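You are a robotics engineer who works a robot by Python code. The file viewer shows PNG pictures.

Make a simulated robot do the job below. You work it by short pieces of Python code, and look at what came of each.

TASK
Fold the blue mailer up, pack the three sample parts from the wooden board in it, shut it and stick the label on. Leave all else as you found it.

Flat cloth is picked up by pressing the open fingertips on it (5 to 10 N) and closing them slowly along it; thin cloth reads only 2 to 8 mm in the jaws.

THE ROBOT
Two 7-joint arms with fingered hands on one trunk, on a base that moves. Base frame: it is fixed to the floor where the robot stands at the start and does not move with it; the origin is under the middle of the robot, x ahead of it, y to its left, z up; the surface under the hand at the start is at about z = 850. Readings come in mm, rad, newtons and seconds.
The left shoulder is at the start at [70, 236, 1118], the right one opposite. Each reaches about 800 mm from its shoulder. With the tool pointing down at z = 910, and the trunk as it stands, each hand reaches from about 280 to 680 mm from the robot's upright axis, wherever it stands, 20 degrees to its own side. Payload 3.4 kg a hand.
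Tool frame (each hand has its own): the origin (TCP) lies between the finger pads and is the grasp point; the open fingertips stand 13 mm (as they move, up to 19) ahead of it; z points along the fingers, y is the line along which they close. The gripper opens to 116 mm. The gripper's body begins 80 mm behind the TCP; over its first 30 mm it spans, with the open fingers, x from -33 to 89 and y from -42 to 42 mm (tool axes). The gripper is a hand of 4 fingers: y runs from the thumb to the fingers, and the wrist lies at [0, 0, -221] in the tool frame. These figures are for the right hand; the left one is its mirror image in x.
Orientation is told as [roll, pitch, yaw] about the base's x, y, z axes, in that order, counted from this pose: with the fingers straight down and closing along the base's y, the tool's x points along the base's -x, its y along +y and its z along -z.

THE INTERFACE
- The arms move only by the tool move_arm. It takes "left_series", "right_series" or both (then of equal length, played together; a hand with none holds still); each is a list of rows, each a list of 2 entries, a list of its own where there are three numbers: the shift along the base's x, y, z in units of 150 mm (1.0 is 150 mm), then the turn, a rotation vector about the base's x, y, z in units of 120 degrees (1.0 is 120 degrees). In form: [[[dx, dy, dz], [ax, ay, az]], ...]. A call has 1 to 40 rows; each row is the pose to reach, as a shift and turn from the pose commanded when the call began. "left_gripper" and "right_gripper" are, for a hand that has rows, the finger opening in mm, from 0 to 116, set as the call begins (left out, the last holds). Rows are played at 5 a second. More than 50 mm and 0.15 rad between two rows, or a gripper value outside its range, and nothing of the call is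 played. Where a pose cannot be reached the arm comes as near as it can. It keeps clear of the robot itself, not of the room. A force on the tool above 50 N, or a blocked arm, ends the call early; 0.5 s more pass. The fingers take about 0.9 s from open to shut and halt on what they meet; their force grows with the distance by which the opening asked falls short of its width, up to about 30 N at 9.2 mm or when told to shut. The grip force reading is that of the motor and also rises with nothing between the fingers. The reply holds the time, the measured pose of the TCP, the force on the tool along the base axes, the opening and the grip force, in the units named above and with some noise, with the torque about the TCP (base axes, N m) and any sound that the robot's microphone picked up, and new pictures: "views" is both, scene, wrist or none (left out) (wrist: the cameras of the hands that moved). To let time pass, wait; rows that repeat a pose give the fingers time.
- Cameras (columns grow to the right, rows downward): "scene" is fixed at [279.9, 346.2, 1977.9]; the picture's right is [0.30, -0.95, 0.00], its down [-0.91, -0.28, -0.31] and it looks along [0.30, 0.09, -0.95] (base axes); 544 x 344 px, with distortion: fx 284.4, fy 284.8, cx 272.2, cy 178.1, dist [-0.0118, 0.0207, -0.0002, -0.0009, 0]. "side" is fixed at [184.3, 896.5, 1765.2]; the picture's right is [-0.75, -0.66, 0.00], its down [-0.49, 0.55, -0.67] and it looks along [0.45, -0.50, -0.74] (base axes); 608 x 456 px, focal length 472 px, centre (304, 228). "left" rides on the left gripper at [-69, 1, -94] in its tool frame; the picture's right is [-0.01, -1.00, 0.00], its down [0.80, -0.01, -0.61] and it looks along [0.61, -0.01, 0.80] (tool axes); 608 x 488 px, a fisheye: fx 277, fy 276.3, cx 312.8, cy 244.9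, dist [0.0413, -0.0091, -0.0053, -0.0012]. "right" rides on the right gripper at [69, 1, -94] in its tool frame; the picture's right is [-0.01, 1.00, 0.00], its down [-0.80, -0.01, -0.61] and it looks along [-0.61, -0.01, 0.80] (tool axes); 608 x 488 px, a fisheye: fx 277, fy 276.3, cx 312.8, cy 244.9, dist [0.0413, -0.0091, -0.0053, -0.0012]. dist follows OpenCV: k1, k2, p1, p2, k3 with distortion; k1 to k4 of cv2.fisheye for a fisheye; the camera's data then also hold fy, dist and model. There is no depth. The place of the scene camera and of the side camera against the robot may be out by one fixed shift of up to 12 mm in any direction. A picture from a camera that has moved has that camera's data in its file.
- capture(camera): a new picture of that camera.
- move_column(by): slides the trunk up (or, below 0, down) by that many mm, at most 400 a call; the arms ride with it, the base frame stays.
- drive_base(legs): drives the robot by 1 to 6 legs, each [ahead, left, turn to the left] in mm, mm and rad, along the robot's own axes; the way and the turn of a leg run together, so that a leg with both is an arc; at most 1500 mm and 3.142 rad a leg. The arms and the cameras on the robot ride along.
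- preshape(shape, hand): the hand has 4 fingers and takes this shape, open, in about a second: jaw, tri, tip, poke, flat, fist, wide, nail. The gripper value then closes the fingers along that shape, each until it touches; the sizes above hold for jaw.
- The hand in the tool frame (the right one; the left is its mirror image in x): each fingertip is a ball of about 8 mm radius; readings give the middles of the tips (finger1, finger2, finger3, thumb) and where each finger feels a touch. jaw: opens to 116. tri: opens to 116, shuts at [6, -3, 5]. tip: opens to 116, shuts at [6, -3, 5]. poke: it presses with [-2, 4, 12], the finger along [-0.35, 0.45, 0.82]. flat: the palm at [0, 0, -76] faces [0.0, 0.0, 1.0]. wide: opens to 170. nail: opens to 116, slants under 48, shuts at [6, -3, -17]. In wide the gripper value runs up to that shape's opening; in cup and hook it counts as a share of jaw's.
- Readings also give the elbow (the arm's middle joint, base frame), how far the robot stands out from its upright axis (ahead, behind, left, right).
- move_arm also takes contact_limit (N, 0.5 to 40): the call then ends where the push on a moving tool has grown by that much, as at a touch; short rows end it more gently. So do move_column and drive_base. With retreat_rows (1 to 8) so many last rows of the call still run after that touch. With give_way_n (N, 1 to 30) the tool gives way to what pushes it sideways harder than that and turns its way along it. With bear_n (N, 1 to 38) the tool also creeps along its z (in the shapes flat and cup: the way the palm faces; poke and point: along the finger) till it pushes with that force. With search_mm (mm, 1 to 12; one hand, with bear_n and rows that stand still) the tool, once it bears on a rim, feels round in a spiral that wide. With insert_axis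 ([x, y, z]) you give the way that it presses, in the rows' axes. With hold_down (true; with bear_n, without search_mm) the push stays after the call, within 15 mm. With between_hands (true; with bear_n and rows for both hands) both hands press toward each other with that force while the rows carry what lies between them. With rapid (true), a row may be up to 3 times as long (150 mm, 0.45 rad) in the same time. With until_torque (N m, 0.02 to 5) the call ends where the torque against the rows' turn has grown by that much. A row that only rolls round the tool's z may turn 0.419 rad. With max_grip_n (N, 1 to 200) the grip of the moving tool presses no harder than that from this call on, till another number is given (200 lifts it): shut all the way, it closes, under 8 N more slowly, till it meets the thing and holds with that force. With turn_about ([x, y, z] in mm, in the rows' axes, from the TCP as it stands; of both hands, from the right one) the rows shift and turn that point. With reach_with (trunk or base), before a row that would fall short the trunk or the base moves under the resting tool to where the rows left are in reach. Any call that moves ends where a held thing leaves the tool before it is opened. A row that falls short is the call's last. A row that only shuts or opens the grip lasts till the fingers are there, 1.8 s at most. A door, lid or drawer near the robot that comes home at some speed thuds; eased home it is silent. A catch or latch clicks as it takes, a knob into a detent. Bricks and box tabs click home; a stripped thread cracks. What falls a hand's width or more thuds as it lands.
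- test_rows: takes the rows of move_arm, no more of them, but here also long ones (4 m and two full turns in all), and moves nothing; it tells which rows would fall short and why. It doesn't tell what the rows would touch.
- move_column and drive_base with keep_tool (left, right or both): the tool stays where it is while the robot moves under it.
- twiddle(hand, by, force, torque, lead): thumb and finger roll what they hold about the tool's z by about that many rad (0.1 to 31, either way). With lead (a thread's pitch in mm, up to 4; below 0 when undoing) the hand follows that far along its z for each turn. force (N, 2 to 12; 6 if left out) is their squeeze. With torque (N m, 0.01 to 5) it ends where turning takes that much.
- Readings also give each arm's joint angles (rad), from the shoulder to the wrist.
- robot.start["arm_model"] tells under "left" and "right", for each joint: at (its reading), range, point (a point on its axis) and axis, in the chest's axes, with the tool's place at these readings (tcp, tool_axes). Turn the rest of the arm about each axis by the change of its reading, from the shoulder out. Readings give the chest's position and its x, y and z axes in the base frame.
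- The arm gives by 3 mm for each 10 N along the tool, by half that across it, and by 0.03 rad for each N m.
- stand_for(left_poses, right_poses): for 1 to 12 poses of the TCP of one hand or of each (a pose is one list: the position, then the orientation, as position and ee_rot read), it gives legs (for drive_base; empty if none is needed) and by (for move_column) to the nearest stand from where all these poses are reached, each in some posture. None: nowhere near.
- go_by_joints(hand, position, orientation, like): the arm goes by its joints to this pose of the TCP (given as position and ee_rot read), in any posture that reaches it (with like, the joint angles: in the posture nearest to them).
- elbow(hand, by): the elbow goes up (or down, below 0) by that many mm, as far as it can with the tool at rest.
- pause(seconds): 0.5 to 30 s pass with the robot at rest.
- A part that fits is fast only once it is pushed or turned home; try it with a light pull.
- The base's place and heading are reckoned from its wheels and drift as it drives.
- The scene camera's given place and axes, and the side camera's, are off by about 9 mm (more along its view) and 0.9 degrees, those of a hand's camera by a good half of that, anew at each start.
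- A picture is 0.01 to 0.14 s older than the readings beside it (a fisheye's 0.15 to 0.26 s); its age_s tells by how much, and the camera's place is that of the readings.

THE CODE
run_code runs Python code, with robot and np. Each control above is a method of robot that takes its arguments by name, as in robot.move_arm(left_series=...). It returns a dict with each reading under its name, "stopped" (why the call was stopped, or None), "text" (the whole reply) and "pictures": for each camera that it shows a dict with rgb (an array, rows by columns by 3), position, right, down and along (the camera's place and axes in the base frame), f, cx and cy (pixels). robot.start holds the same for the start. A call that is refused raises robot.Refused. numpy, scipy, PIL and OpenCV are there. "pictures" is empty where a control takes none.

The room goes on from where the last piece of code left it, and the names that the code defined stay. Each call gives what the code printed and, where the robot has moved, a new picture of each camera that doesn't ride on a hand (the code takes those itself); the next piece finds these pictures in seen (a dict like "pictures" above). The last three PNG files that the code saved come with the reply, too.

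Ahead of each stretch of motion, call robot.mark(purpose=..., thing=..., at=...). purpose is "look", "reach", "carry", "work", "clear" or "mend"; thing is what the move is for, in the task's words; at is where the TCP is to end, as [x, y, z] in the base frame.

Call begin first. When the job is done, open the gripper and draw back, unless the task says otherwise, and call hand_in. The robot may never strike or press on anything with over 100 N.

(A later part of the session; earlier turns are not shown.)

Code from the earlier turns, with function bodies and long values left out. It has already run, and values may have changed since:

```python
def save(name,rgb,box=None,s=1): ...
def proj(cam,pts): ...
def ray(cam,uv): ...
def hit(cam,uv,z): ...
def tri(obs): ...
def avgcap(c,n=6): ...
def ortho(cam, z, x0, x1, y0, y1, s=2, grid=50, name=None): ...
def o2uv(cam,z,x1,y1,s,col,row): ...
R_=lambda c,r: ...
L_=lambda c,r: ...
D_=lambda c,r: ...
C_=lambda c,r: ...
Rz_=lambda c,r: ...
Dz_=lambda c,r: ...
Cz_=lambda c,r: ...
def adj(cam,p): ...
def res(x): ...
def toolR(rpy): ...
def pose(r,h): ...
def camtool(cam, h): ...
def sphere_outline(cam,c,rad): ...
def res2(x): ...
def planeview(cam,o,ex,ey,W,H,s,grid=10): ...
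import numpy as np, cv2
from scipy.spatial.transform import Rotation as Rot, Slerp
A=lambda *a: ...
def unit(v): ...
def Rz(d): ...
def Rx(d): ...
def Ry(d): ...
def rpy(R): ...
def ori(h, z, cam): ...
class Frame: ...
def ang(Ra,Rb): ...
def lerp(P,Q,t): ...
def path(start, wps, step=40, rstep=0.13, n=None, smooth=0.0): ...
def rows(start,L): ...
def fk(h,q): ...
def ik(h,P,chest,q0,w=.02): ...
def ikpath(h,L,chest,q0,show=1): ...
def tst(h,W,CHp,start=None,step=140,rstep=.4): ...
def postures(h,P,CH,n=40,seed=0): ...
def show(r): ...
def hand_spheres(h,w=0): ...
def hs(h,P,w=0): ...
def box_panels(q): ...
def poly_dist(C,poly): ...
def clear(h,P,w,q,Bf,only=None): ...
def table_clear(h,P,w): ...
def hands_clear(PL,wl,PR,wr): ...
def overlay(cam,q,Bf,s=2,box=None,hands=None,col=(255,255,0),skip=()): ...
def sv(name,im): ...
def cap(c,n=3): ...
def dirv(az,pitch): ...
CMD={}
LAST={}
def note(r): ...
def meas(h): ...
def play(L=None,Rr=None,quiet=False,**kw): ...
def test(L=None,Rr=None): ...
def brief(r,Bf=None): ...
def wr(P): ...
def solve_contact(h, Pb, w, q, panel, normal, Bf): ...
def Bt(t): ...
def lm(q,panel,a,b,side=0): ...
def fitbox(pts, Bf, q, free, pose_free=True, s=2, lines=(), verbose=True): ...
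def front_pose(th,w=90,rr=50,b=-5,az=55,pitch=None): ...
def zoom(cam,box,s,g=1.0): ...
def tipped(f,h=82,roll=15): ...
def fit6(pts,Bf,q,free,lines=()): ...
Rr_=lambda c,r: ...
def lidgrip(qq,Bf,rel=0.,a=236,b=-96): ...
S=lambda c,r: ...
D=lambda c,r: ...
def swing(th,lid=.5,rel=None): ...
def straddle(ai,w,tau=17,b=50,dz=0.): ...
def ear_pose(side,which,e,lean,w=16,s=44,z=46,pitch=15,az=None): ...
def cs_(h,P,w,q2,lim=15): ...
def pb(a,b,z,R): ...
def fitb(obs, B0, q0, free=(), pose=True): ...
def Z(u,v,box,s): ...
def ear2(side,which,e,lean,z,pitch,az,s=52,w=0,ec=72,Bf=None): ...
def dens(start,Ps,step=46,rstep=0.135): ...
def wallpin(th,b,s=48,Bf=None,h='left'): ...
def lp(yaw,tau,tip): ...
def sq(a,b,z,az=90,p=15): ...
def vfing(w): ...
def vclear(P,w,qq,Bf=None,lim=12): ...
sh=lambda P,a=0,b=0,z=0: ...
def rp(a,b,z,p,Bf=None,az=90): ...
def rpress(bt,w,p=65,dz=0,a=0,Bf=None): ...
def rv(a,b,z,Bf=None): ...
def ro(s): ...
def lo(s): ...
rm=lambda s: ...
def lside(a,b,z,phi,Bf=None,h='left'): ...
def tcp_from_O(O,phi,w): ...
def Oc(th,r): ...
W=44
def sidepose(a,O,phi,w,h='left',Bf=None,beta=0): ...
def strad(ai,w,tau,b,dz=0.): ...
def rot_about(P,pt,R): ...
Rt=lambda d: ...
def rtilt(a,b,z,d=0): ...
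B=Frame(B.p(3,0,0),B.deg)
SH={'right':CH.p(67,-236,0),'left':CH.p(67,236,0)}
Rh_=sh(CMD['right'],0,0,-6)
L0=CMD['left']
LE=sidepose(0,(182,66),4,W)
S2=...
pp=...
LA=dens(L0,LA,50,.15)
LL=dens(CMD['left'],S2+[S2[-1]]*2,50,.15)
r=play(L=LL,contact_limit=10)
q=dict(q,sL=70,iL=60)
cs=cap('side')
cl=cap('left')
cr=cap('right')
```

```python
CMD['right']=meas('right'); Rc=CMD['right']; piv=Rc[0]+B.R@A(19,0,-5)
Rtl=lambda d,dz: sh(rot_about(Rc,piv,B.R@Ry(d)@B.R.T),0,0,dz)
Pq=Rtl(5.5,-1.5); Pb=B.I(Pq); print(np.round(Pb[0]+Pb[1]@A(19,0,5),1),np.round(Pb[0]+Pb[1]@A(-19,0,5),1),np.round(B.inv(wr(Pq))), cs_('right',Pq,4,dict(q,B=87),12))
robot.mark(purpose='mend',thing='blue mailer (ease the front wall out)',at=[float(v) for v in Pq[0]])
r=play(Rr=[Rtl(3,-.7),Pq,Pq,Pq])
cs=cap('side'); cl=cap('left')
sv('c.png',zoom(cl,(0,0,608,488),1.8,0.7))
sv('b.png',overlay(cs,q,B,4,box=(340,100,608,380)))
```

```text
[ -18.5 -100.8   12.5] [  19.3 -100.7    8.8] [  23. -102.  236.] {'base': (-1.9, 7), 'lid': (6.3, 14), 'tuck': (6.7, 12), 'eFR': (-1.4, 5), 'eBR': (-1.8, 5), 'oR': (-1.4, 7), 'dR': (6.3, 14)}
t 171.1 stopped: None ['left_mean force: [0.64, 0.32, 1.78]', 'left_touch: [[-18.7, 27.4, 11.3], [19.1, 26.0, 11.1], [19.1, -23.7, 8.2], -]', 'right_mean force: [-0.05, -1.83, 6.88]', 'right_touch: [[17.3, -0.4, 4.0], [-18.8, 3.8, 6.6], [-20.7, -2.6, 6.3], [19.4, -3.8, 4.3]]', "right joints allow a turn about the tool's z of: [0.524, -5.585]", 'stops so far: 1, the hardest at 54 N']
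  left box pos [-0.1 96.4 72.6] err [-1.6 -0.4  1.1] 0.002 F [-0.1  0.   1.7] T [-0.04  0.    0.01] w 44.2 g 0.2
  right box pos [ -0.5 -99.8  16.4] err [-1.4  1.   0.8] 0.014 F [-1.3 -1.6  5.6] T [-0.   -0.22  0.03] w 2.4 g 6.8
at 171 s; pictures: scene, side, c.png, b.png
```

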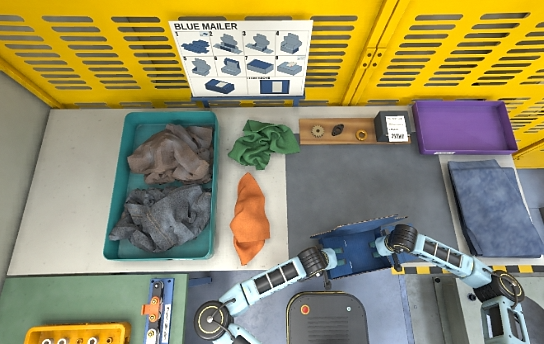

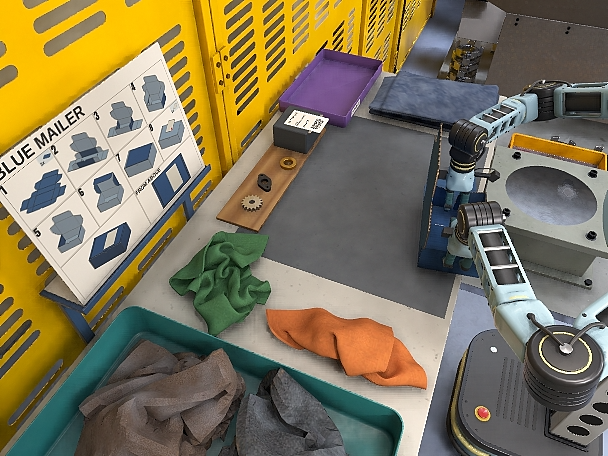

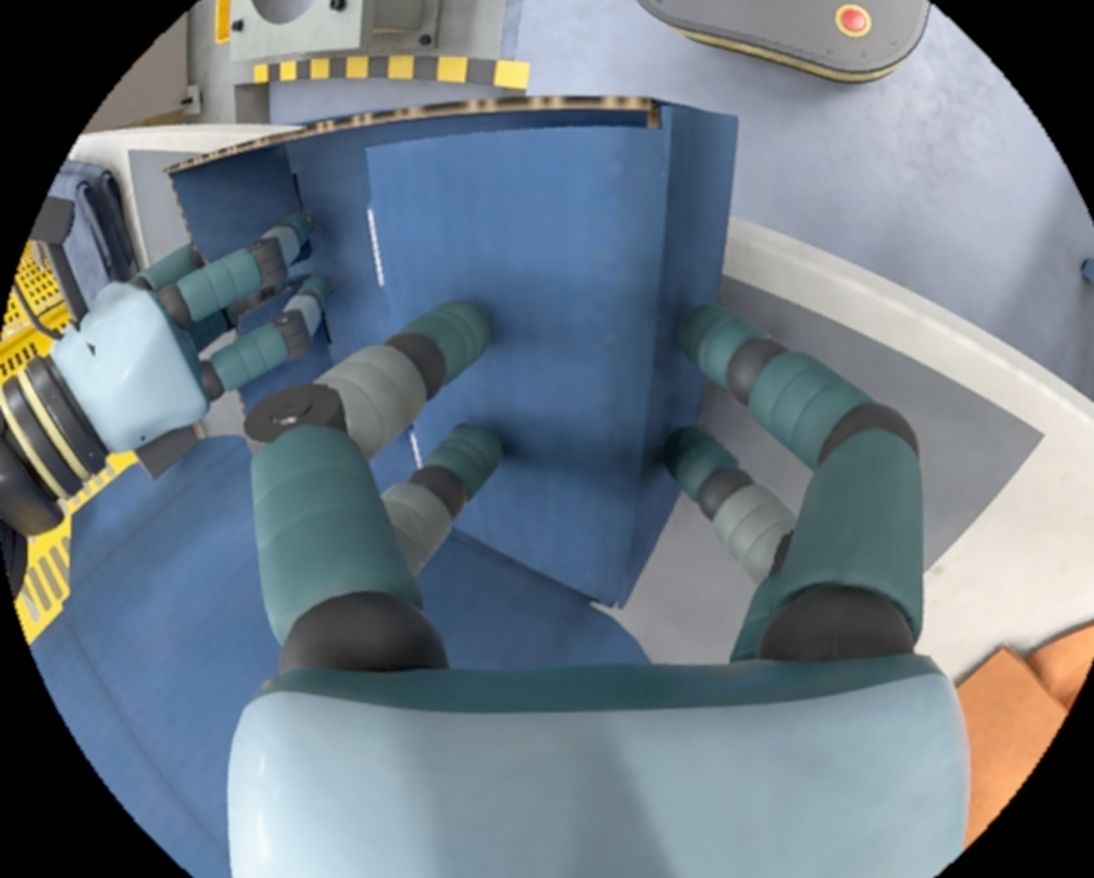

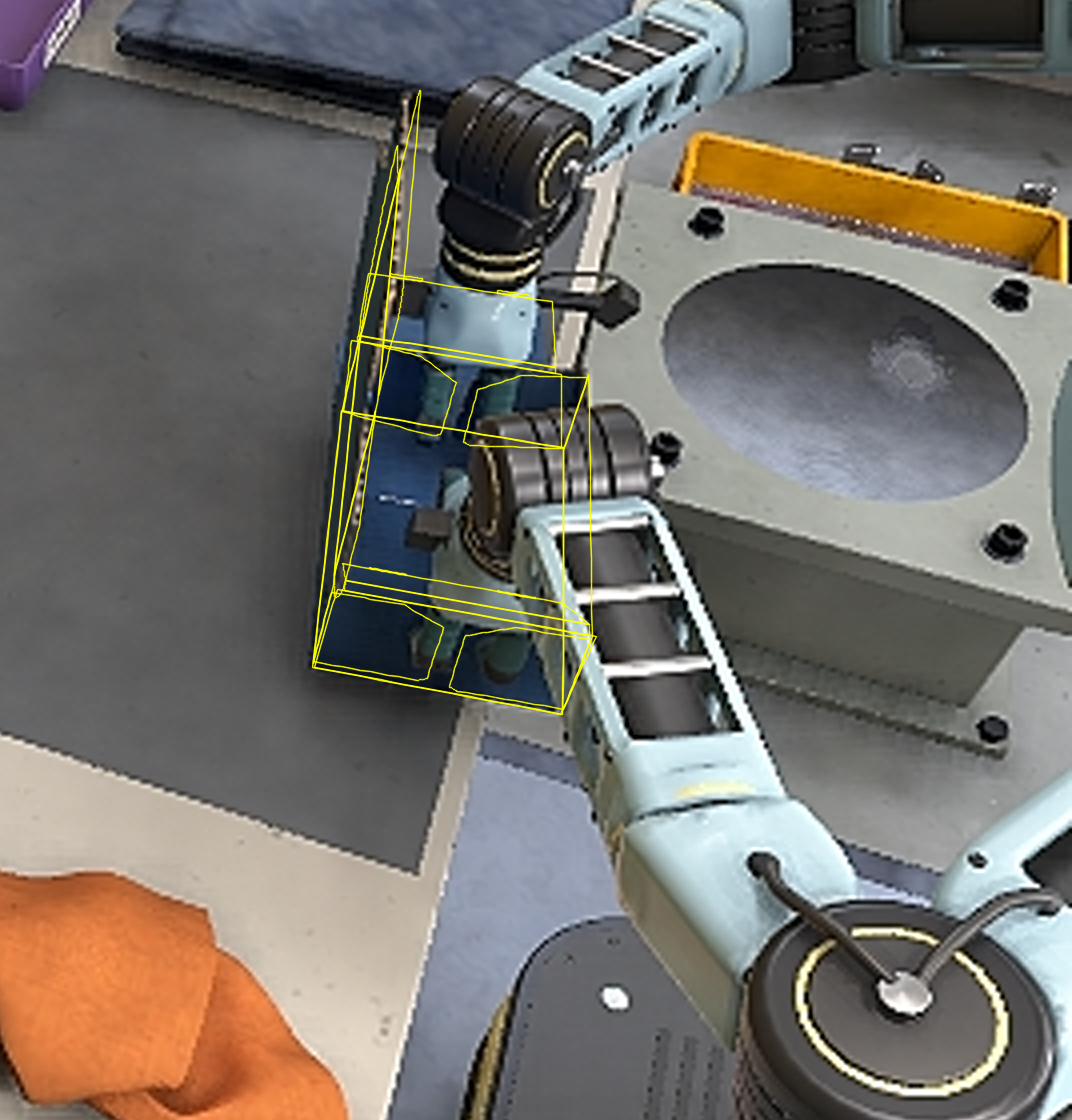

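```python
Pb=B.I(CMD['left']); print(np.degrees(np.arcsin(-Pb[1][2,2])))
S3=[sidepose(0,O,phi,W) for O,phi in [((123,49),71),((123,45),75),((123,40),78),((123,36),79)]]
test(L=S3)
robot.mark(purpose='work',thing='blue mailer (roll left inner wall down)',at=[float(v) for v in S3[-1][0]])
r=play(L=dens(CMD['left'],S3+[S3[-1]]*2,50,.15),contact_limit=10)
print(r['left_joint angles'])
q=dict(q,sL=90,iL=50,F=89,B=87)
cs=cap('side'); cl=cap('left'); cr=cap('right')
sv('a.png',zoom(cr,(400,100,608,420),3.5,0.6))
sv('b.png',overlay(cl,q,B,1.8))
sv('c.png',zoom(cl,(0,0,608,488),1.8,0.7))
```

```text
62.7269866766765
4 rows: every row is in reach
t 172.7 stopped: None ['left_mean force: [0.17, 0.1, 2.81]', 'left_touch: [[-19.1, 25.4, 9.1], [17.7, 25.1, 8.5], -, -]', 'right_mean force: [-0.83, -1.35, 6.6]', 'right_touch: [[17.4, 0.7, 4.0], [-19.7, 3.9, 6.9], [-20.1, -3.1, 6.2], [18.9, -2.8, 4.2]]', "left joints allow a turn about the tool's z of: [5.934, 0.0]", 'stops so far: 1, the hardest at 54 N']
  left box pos [-2.4 93.3 45.8] err [-2.4 -1.2 -0.8] 0.004 F [-0.1 -0.3  2.9] T [-0.04  0.03  0.03] w 44.6 g 0.1
  right box pos [ -0.5 -99.9  16.4] err [-1.4  0.9  0.8] 0.014 F [-1.1 -1.5  6.9] T [-0.01 -0.21  0.04] w 2.4 g 6.8
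[1.203, 0.833, -1.452, 2.135, -1.836, 1.379, 3.011]
at 173 s; pictures: scene, side, a.png, b.png, c.png
```

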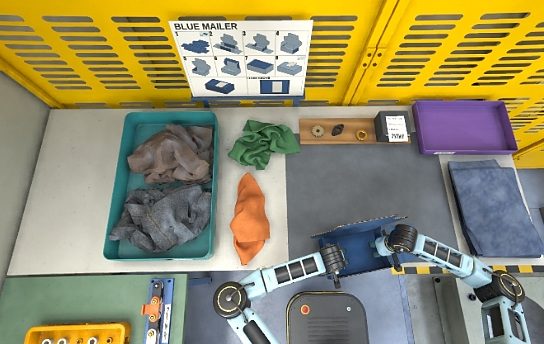

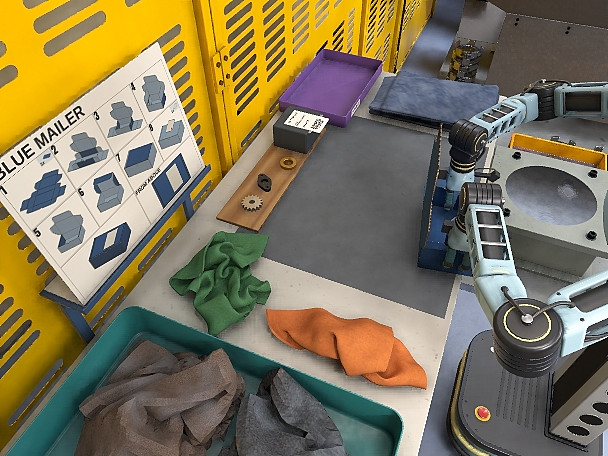

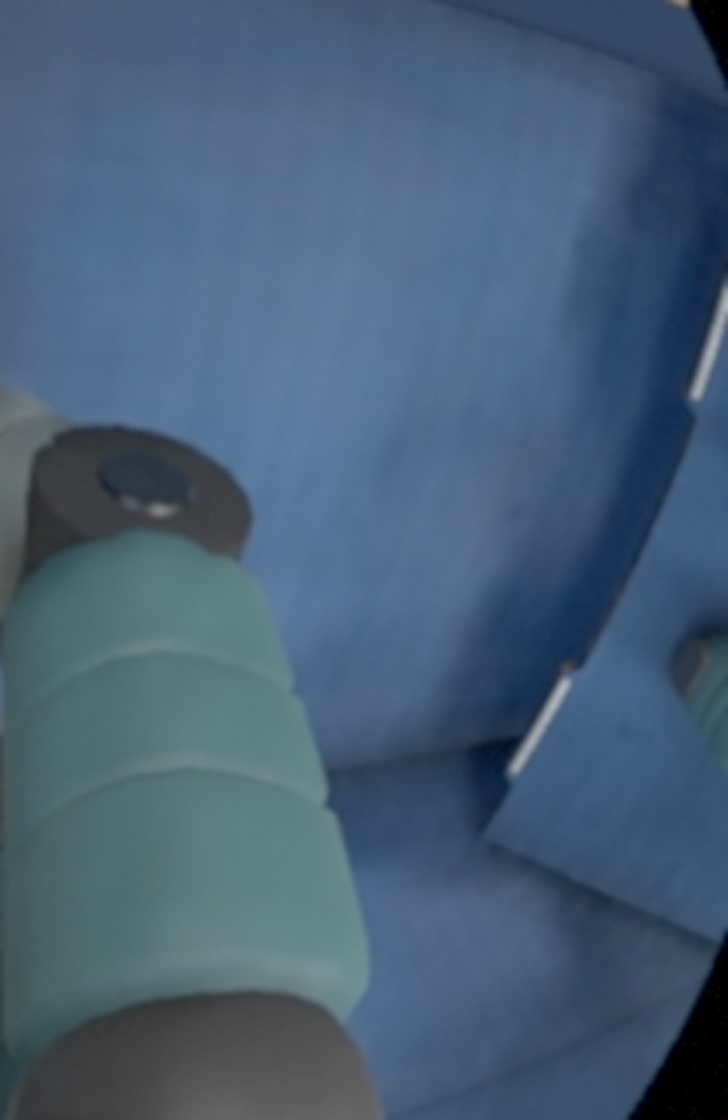

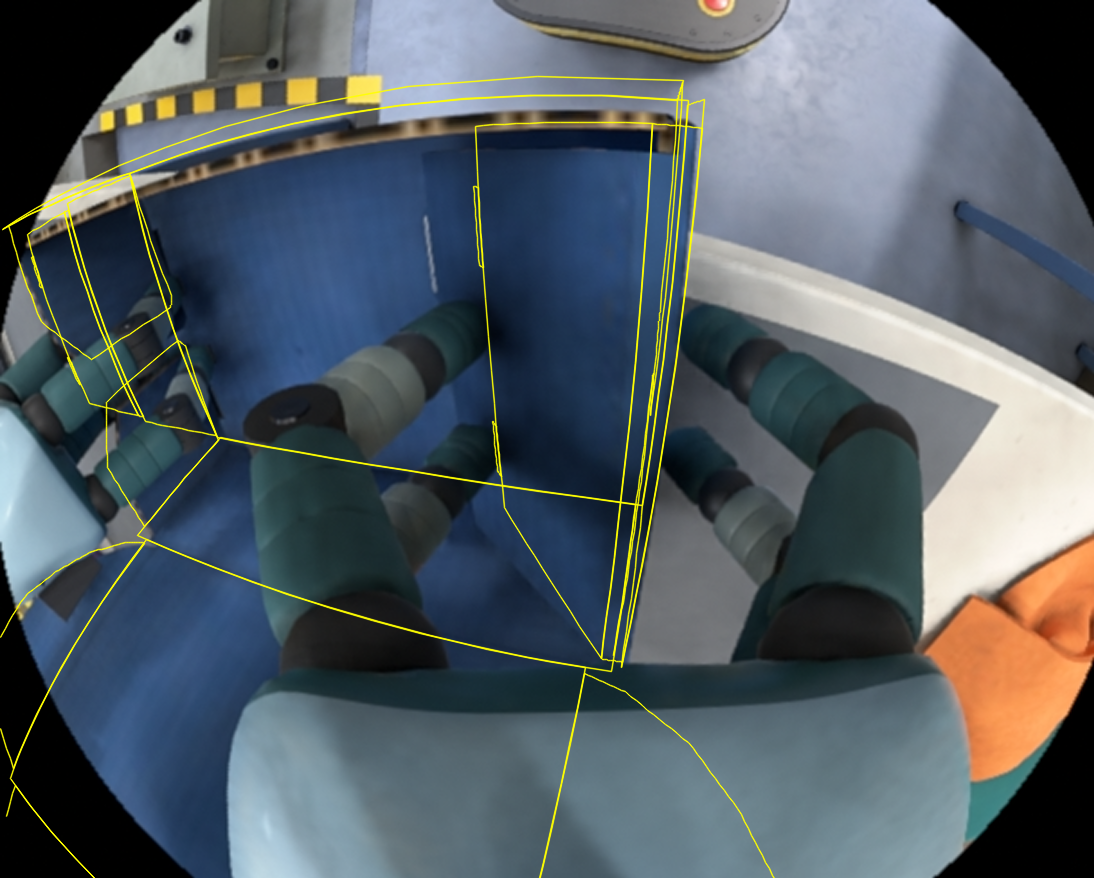

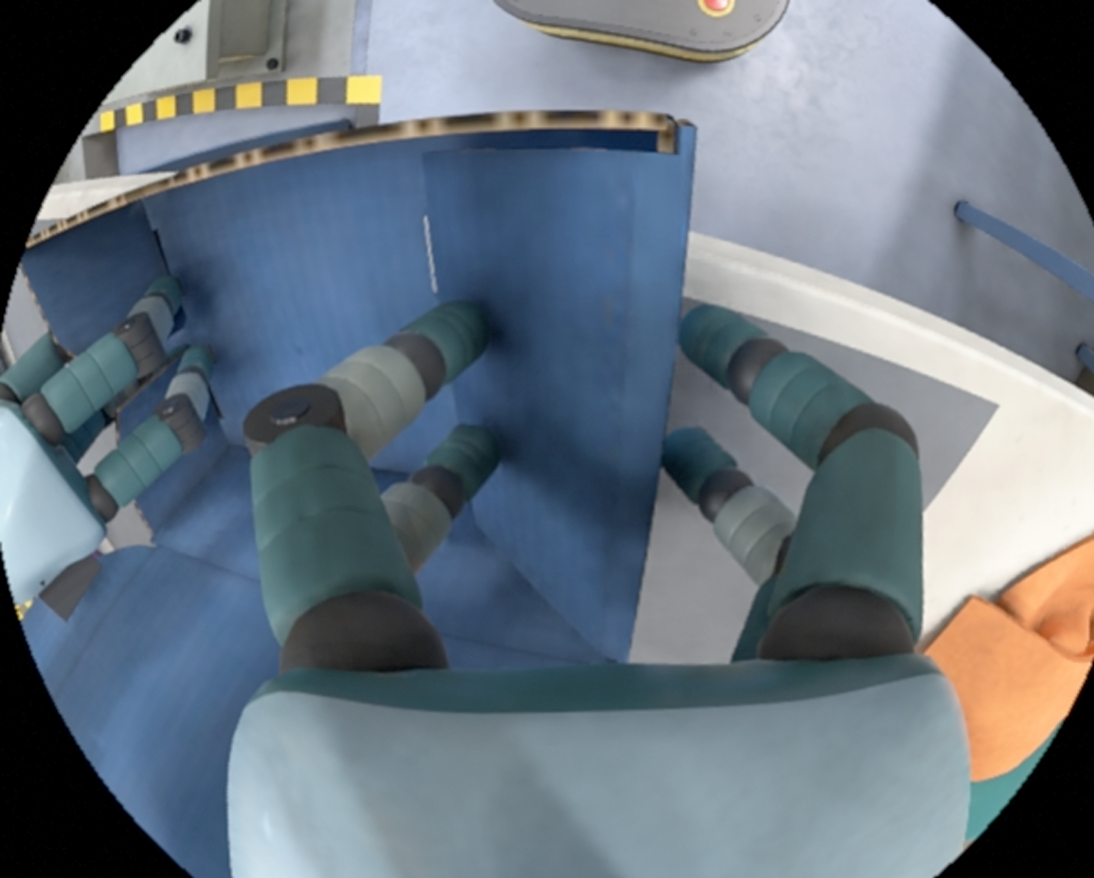

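```python
import inspect
print(B.o,B.deg)
cs=cap('side'); cl=cap('left'); cr=cap('right')
from PIL import Image
Image.fromarray(cs['rgb']).resize((1216,912),Image.LANCZOS).save('s.png')
Image.fromarray(cl['rgb']).resize((1216,976),Image.LANCZOS).save('l.png')
Image.fromarray(cr['rgb']).resize((1216,976),Image.LANCZOS).save('r.png')
```

```text
[437.626  59.496 851.3  ] 27.700000000000003
at 173 s; pictures: s.png, l.png, r.png
```

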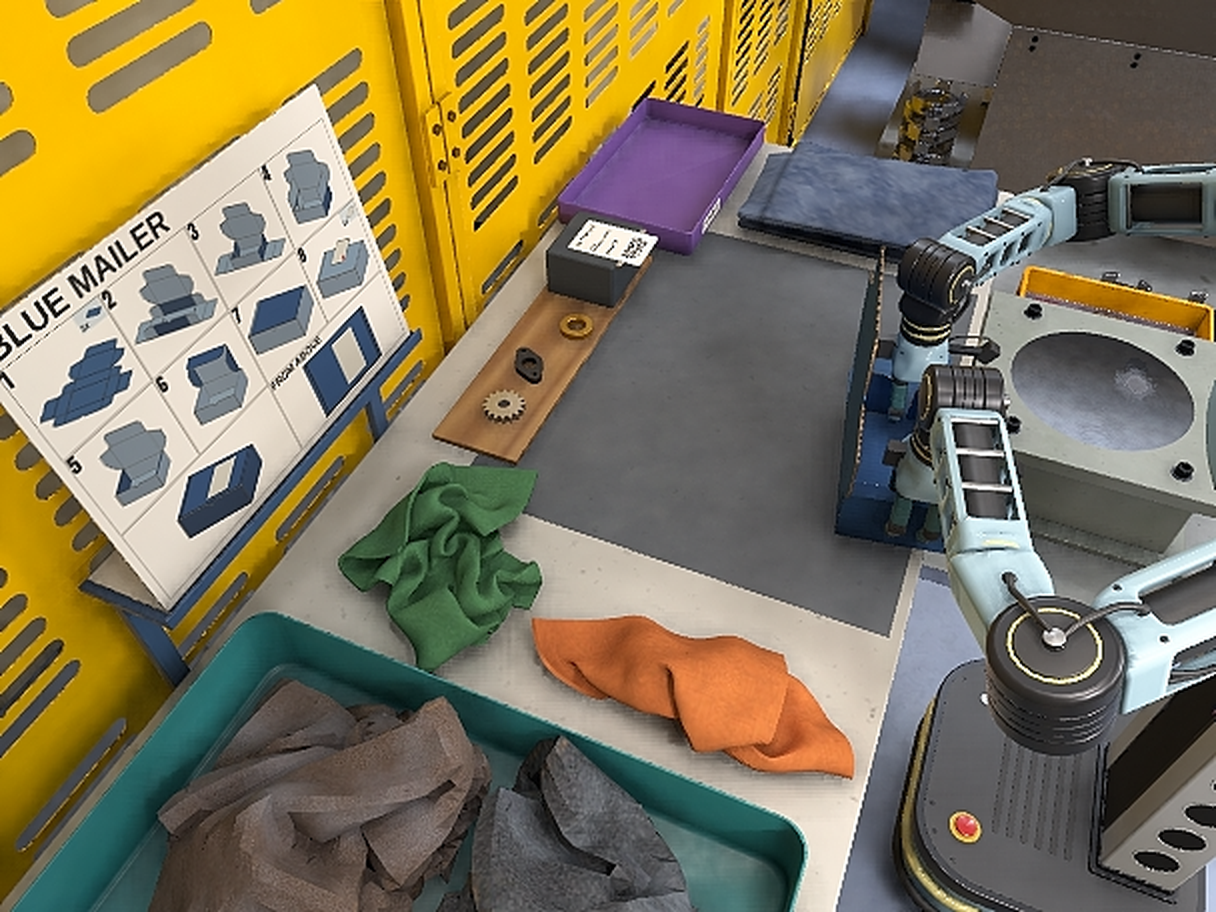

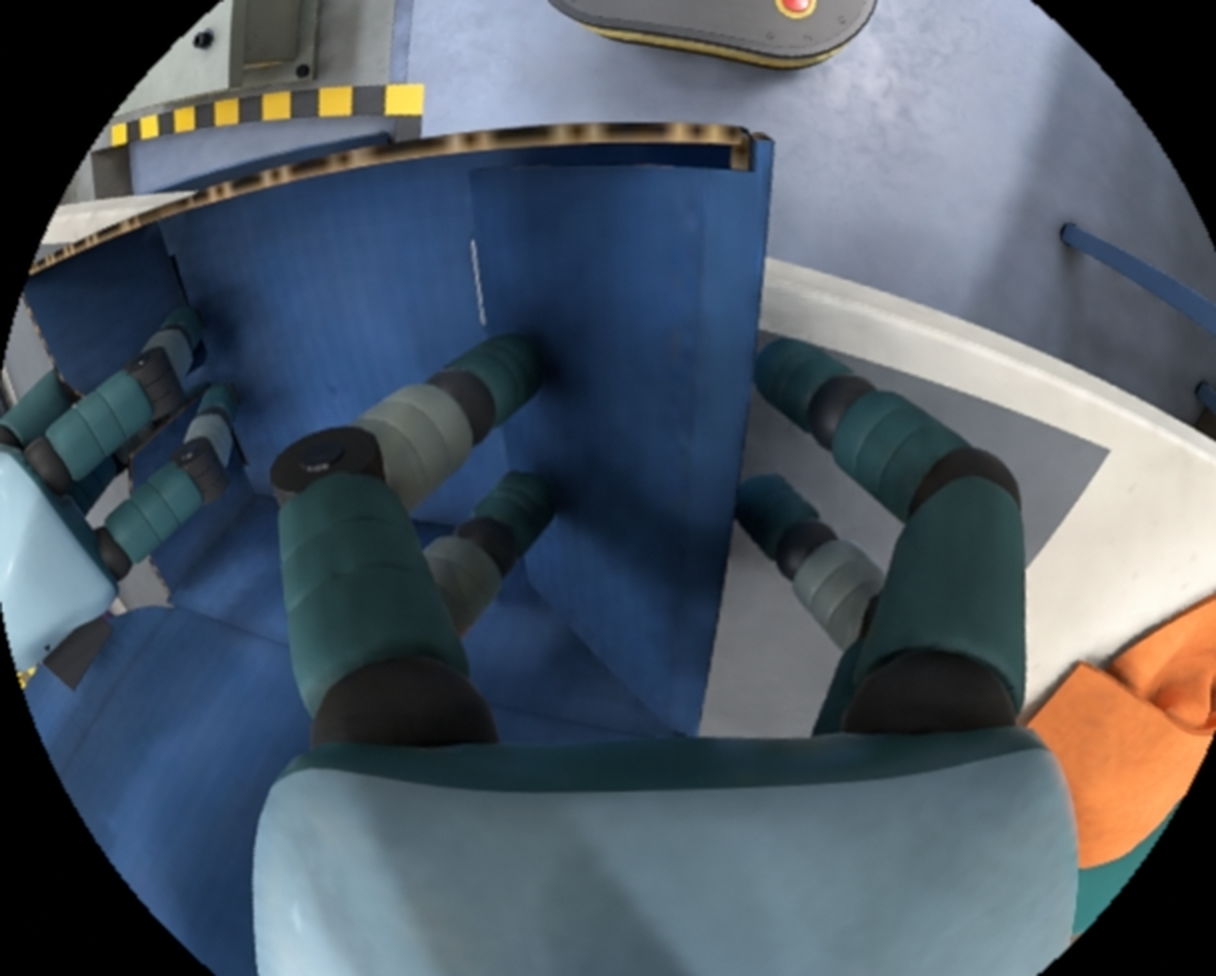

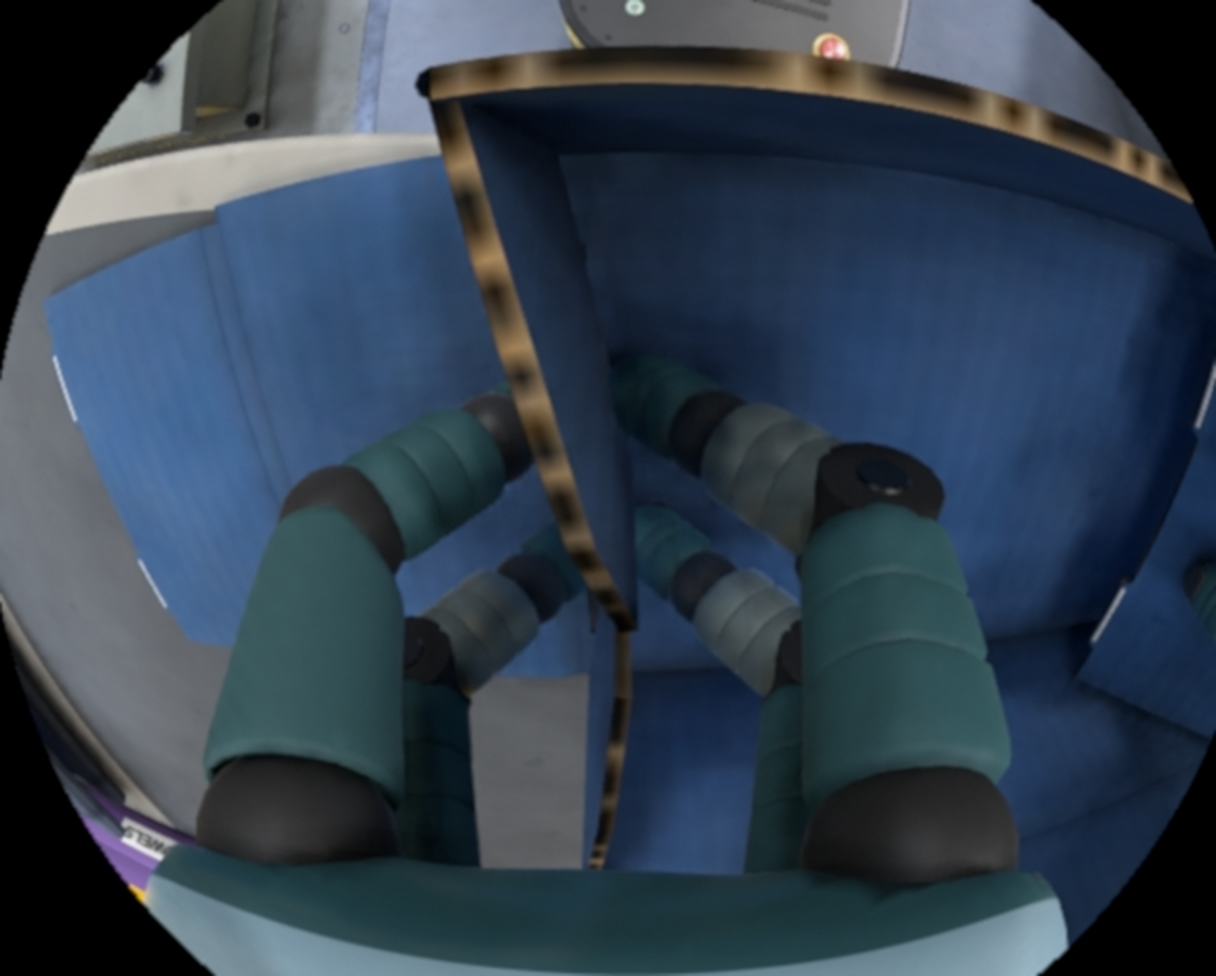

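```python
print(B.I(CMD['left'])[0], B.I(meas('left'))[0], B.I(sidepose(0,(123,36),79,44))[0])
print(B.I(CMD['right'])[0], B.I(meas('right'))[0])
Ps=[sidepose(0,(123,36),79,w) for w in (39,33,27,21,15,10,10,10)]
robot.mark(purpose='work',thing='left inner wall of the blue mailer',at=Ps[-1][0].round(0).tolist())
r=play(L=Ps,left_gripper=0,max_grip_n=10)
print(r['text'])
cl=cap('left'); cr=cap('right')
Image.fromarray(cl['rgb']).resize((1216,976),Image.LANCZOS).save('l.png')
Image.fromarray(cr['rgb']).resize((1216,976),Image.LANCZOS).save('r.png')
```

```text
[ 0.    94.505 46.632] [-2.422 93.325 45.8  ] [ 0.    94.505 46.632]
[   0.919 -100.814   15.598] [ -0.524 -99.902  16.4  ]
t 174.0 stopped: stopped in row 5 (left hand): the held thing left the tool; the commanded pose is now the measured one ['left_touch: [[-19.3, 16.3, 5.4], [18.7, 15.5, 6.4], [19.7, -14.7, 4.4], [-17.7, -15.3, 4.8]]', 'right_touch: [[18.4, -0.3, 3.8], [-19.4, 3.0, 5.7], [-19.7, -1.7, 4.9], [19.4, -3.1, 3.9]]', "left joints allow a turn about the tool's z of: [5.934, 0.0]", 'stops so far: 1, the hardest at 54 N', 'stopped in row 5 (left hand): the held thing left the tool; the commanded pose is now the measured one']
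  left box pos [ -1.  101.8  46.1] err [0. 0. 0.] 0.0 F [-0.2  2.4  1.6] T [0.01 0.02 0.04] w 31.7 g 7.7
  right box pos [ -0.3 -99.5  16.6] err [-1.2  1.4  1. ] 0.016 F [ 0.7 -1.7  1.9] T [-0.02 -0.07 -0.07] w 2.5 g 7.2
time: 174.0
left_position: [389.4, 149.2, 897.4]
left_ee_rot: [0.191, -0.005, -2.659]
left_contact_force: [-1.3, 2.0, 1.6]
left_torque: [0.0, 0.02, 0.04]
left_width: 31.7
left_grip_force: 7.7
left_shape: jaw
left_fingertips: [[-19.0, 21.9, 2.9], [19.2, 22.0, 2.8], [19.0, -21.3, 4.2], [-19.6, -20.9, 4.3]]
left_touch: [[-19.3, 16.3, 5.4], [18.7, 15.5, 6.4], [19.7, -14.7, 4.4], [-17.7, -15.3, 4.8]]
left_joint angles: [1.199, 0.855, -1.449, 2.142, -1.834, 1.375, 2.997]
left_elbow: [169.2, 416.1, 1124.8]
right_position: [483.6, -28.7, 867.9]
right_ee_rot: [0.012, 0.083, 0.487]
right_contact_force: [1.4, -1.2, 1.9]
right_torque: [0.01, -0.07, -0.07]
right_width: 2.5
right_grip_force: 7.2
right_shape: wide
right_fingertips: [[17.9, 6.9, 4.0], [-18.4, 6.8, 4.2], [-18.8, -6.9, 4.4], [18.1, -8.7, 3.4]]
right_touch: [[18.4, -0.3, 3.8], [-19.4, 3.0, 5.7], [-19.7, -1.7, 4.9], [19.4, -3.1, 3.9]]
right_joint angles: [0.99, 0.574, -1.229, 1.819, -1.963, 1.717, 2.553]
right_elbow: [440.9, -323.0, 1067.9]
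left joints allow a turn about the tool's z of: [5.934, 0.0]
trunk travel left (down, up): [-702.0, 238.0]
robot x, y, heading: [62.2, -69.8, 0.323]
stands out: [483.0, 263.0, 488.0, 430.0]
chest position: [62.0, -68.3, 1194.2]
chest axes: [[0.9475, 0.3199, -0.0023], [-0.3199, 0.9475, -0.0003], [0.0021, 0.001, 1.0]]
stops so far: 1, the hardest at 54 N
stopped in row 5 (left hand): the held thing left the tool; the commanded pose is now the measured one
at 174 s; pictures: scene, side, l.png, r.png
```

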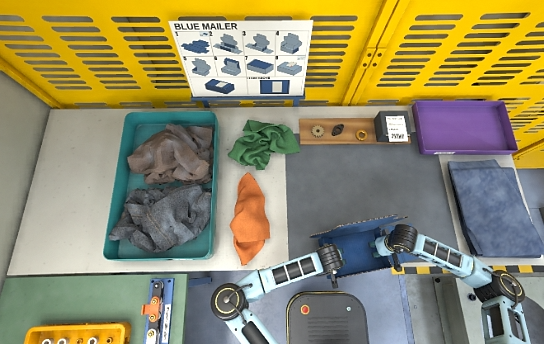

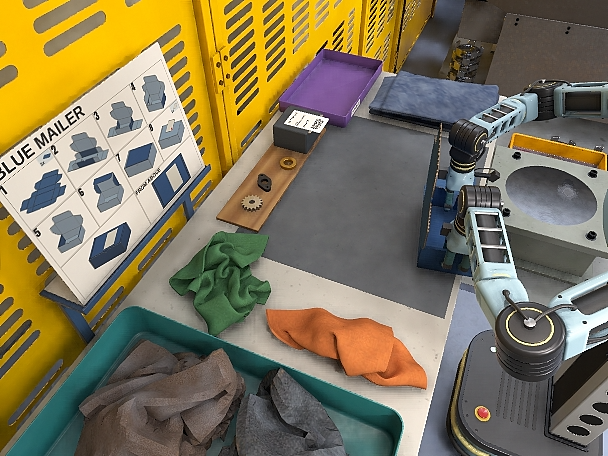

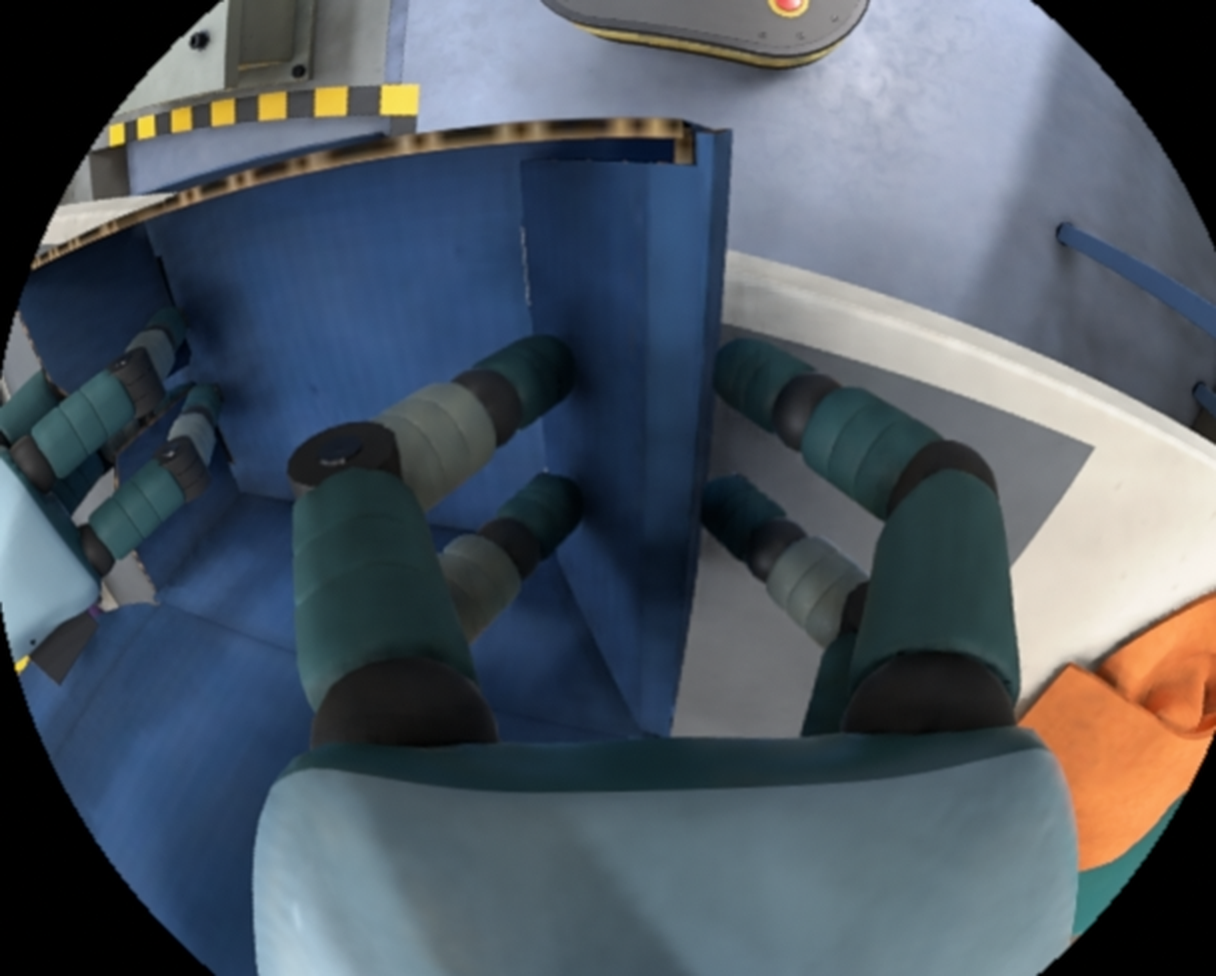

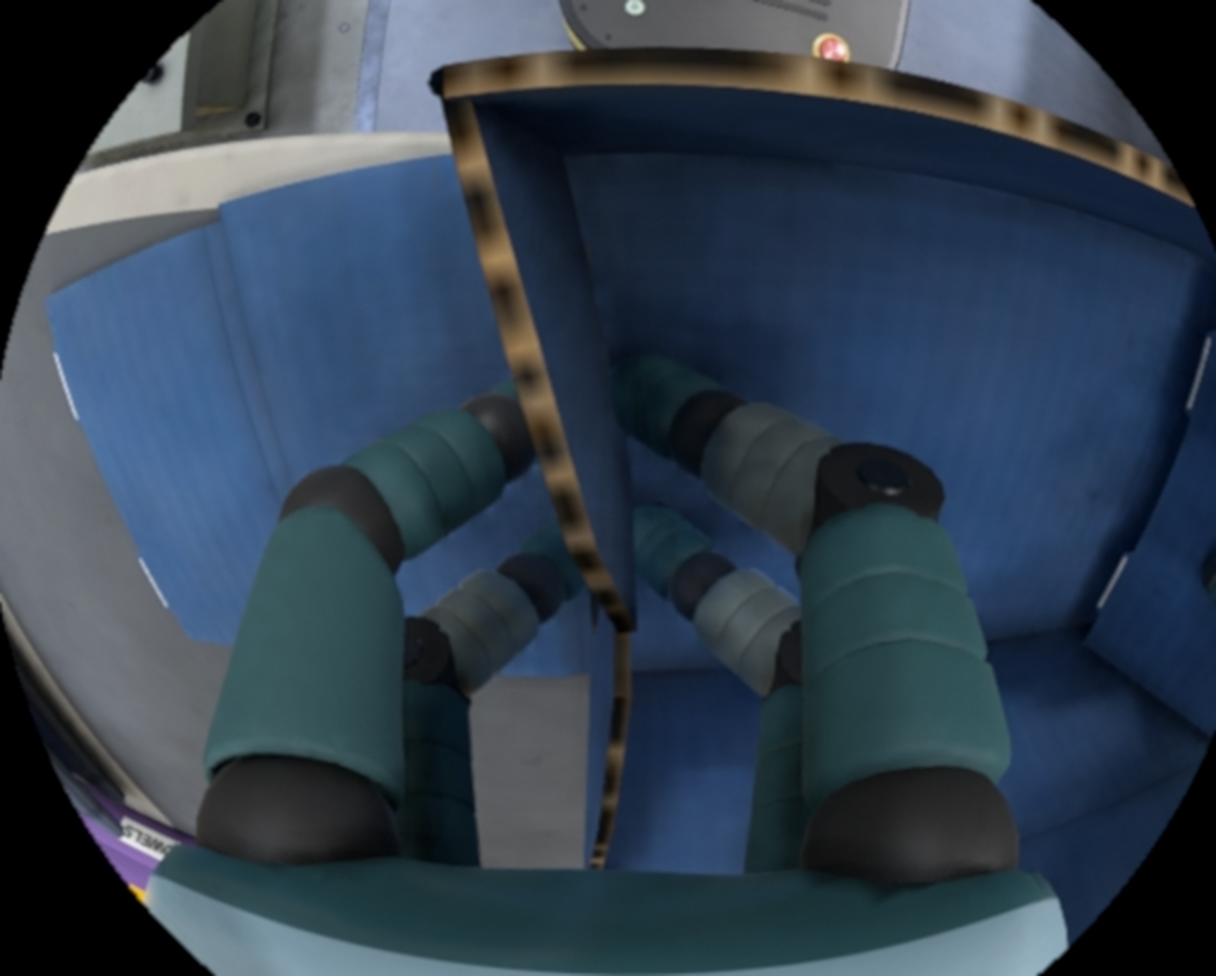

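```python
CMD['right']=meas('right'); R0=sh(CMD['right'],z=-2.5)
Ps=[sidepose(0,(123,36),79,w) for w in (24,19,14,10,10,10,10)]
robot.mark(purpose='work',thing='left inner wall of the blue mailer',at=Ps[-1][0].round(0).tolist())
r=play(L=Ps,Rr=[R0]*len(Ps),left_gripper=0,max_grip_n=18)
print([l for l in r['text'].split('\n') if 'sound' in l or 'click' in l or 'left_fingertips' in l])
cl=cap('left'); cr=cap('right')
Image.fromarray(cl['rgb']).resize((1216,976),Image.LANCZOS).save('l.png')
Image.fromarray(cr['rgb']).resize((1216,976),Image.LANCZOS).save('r.png')
```

```text
t 175.7 stopped: None ['left_mean force: [2.63, -2.08, 1.17]', 'left_touch: [[-20.0, 11.6, 4.2], [18.4, 11.3, 3.7], [19.3, -8.1, 4.4], [-18.6, -7.8, 2.8]]', 'right_mean force: [-1.0, -0.43, 5.84]', 'right_touch: [[18.2, 0.0, 3.4], [-18.8, 1.8, 4.6], [-19.8, -1.7, 4.8], [18.3, -3.6, 2.8]]', "left joints allow a turn about the tool's z of: [5.934, 0.0]", "right joints allow a turn about the tool's z of: [0.524, -5.585]", 'stops so far: 1, the hardest at 54 N']
Traceback (most recent call last):
  File "code122", line 4, in <module>
    r=play(L=Ps,Rr=[R0]*len(Ps),left_gripper=0,max_grip_n=18)
  File "code6", line 4, in pose
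    def pose(r,h): return np.array(r[h+'_position']),toolR(r[h+'_ee_rot'])
                                                     ~~~~~^^^^^^^^^^^^^^^^
  File "code6", line 3, in toolR
    def toolR(rpy): return Rot.from_euler('xyz',rpy).as_matrix()@R0
                           ~~~~~~~~~~~~~~~~~~~~~~~~~~~~~~~~~~~~~^~~
ValueError: setting an array element with a sequence. The requested array has an inhomogeneous shape after 2 dimensions. The detected shape was (2, 3) + inhomogeneous part.
at 176 s; pictures: scene, side
```

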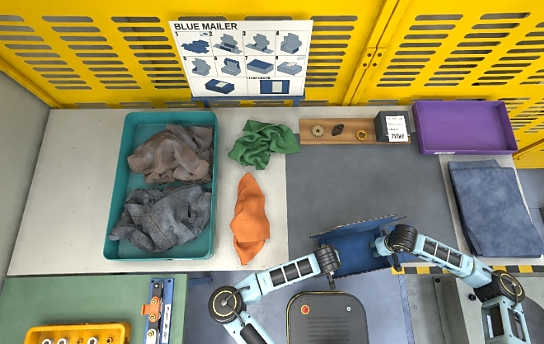

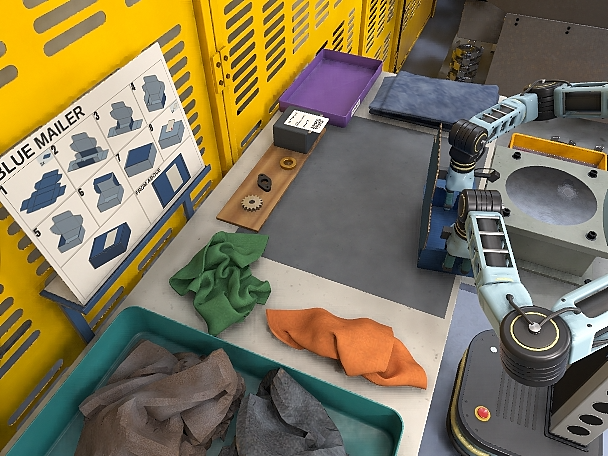

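```python
RP=R0; R0=np.diag([-1.,1,-1])
print(B.I(CMD['left'])[0],B.I(Ps[-1])[0], B.I(CMD['right'])[0], B.I(RP)[0])
print(type(LAST), list(LAST.keys())[:5] if isinstance(LAST,dict) else None)
import dis
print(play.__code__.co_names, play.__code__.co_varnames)
cl=cap('left'); cr=cap('right')
Image.fromarray(cl['rgb']).resize((1216,976),Image.LANCZOS).save('l.png')
Image.fromarray(cr['rgb']).resize((1216,976),Image.LANCZOS).save('r.png')
print(LAST.get('text') if isinstance(LAST,dict) else LAST)
```

```text
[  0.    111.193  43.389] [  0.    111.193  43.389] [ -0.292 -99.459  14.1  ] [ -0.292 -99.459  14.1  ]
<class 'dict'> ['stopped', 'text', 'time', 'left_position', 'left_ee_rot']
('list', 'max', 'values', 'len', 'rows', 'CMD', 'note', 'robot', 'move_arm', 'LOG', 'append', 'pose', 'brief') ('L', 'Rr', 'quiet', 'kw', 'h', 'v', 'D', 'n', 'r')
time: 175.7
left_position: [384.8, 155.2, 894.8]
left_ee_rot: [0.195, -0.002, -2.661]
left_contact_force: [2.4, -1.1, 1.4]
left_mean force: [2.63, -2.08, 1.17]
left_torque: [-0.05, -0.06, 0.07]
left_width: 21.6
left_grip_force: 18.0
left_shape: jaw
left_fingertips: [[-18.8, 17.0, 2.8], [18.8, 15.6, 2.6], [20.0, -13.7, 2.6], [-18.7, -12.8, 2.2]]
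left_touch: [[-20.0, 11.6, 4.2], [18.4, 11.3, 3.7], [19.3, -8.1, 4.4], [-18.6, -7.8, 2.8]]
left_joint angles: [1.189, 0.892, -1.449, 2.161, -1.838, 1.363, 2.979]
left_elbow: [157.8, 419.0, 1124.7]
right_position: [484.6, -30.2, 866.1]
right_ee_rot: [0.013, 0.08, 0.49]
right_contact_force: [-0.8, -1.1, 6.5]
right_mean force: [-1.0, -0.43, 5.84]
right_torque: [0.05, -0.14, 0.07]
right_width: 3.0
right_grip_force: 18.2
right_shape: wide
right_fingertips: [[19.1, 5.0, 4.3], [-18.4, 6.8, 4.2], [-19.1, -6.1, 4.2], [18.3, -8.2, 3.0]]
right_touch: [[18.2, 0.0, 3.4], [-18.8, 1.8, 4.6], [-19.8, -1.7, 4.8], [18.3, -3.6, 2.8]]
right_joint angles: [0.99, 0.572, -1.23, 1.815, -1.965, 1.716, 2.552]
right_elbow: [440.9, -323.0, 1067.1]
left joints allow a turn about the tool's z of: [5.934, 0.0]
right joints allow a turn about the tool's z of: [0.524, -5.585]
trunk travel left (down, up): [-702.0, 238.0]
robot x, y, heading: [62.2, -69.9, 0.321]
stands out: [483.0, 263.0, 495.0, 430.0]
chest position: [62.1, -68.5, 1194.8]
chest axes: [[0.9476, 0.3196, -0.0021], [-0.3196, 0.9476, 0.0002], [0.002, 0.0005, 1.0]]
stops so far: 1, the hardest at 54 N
at 176 s; pictures: l.png, r.png
```

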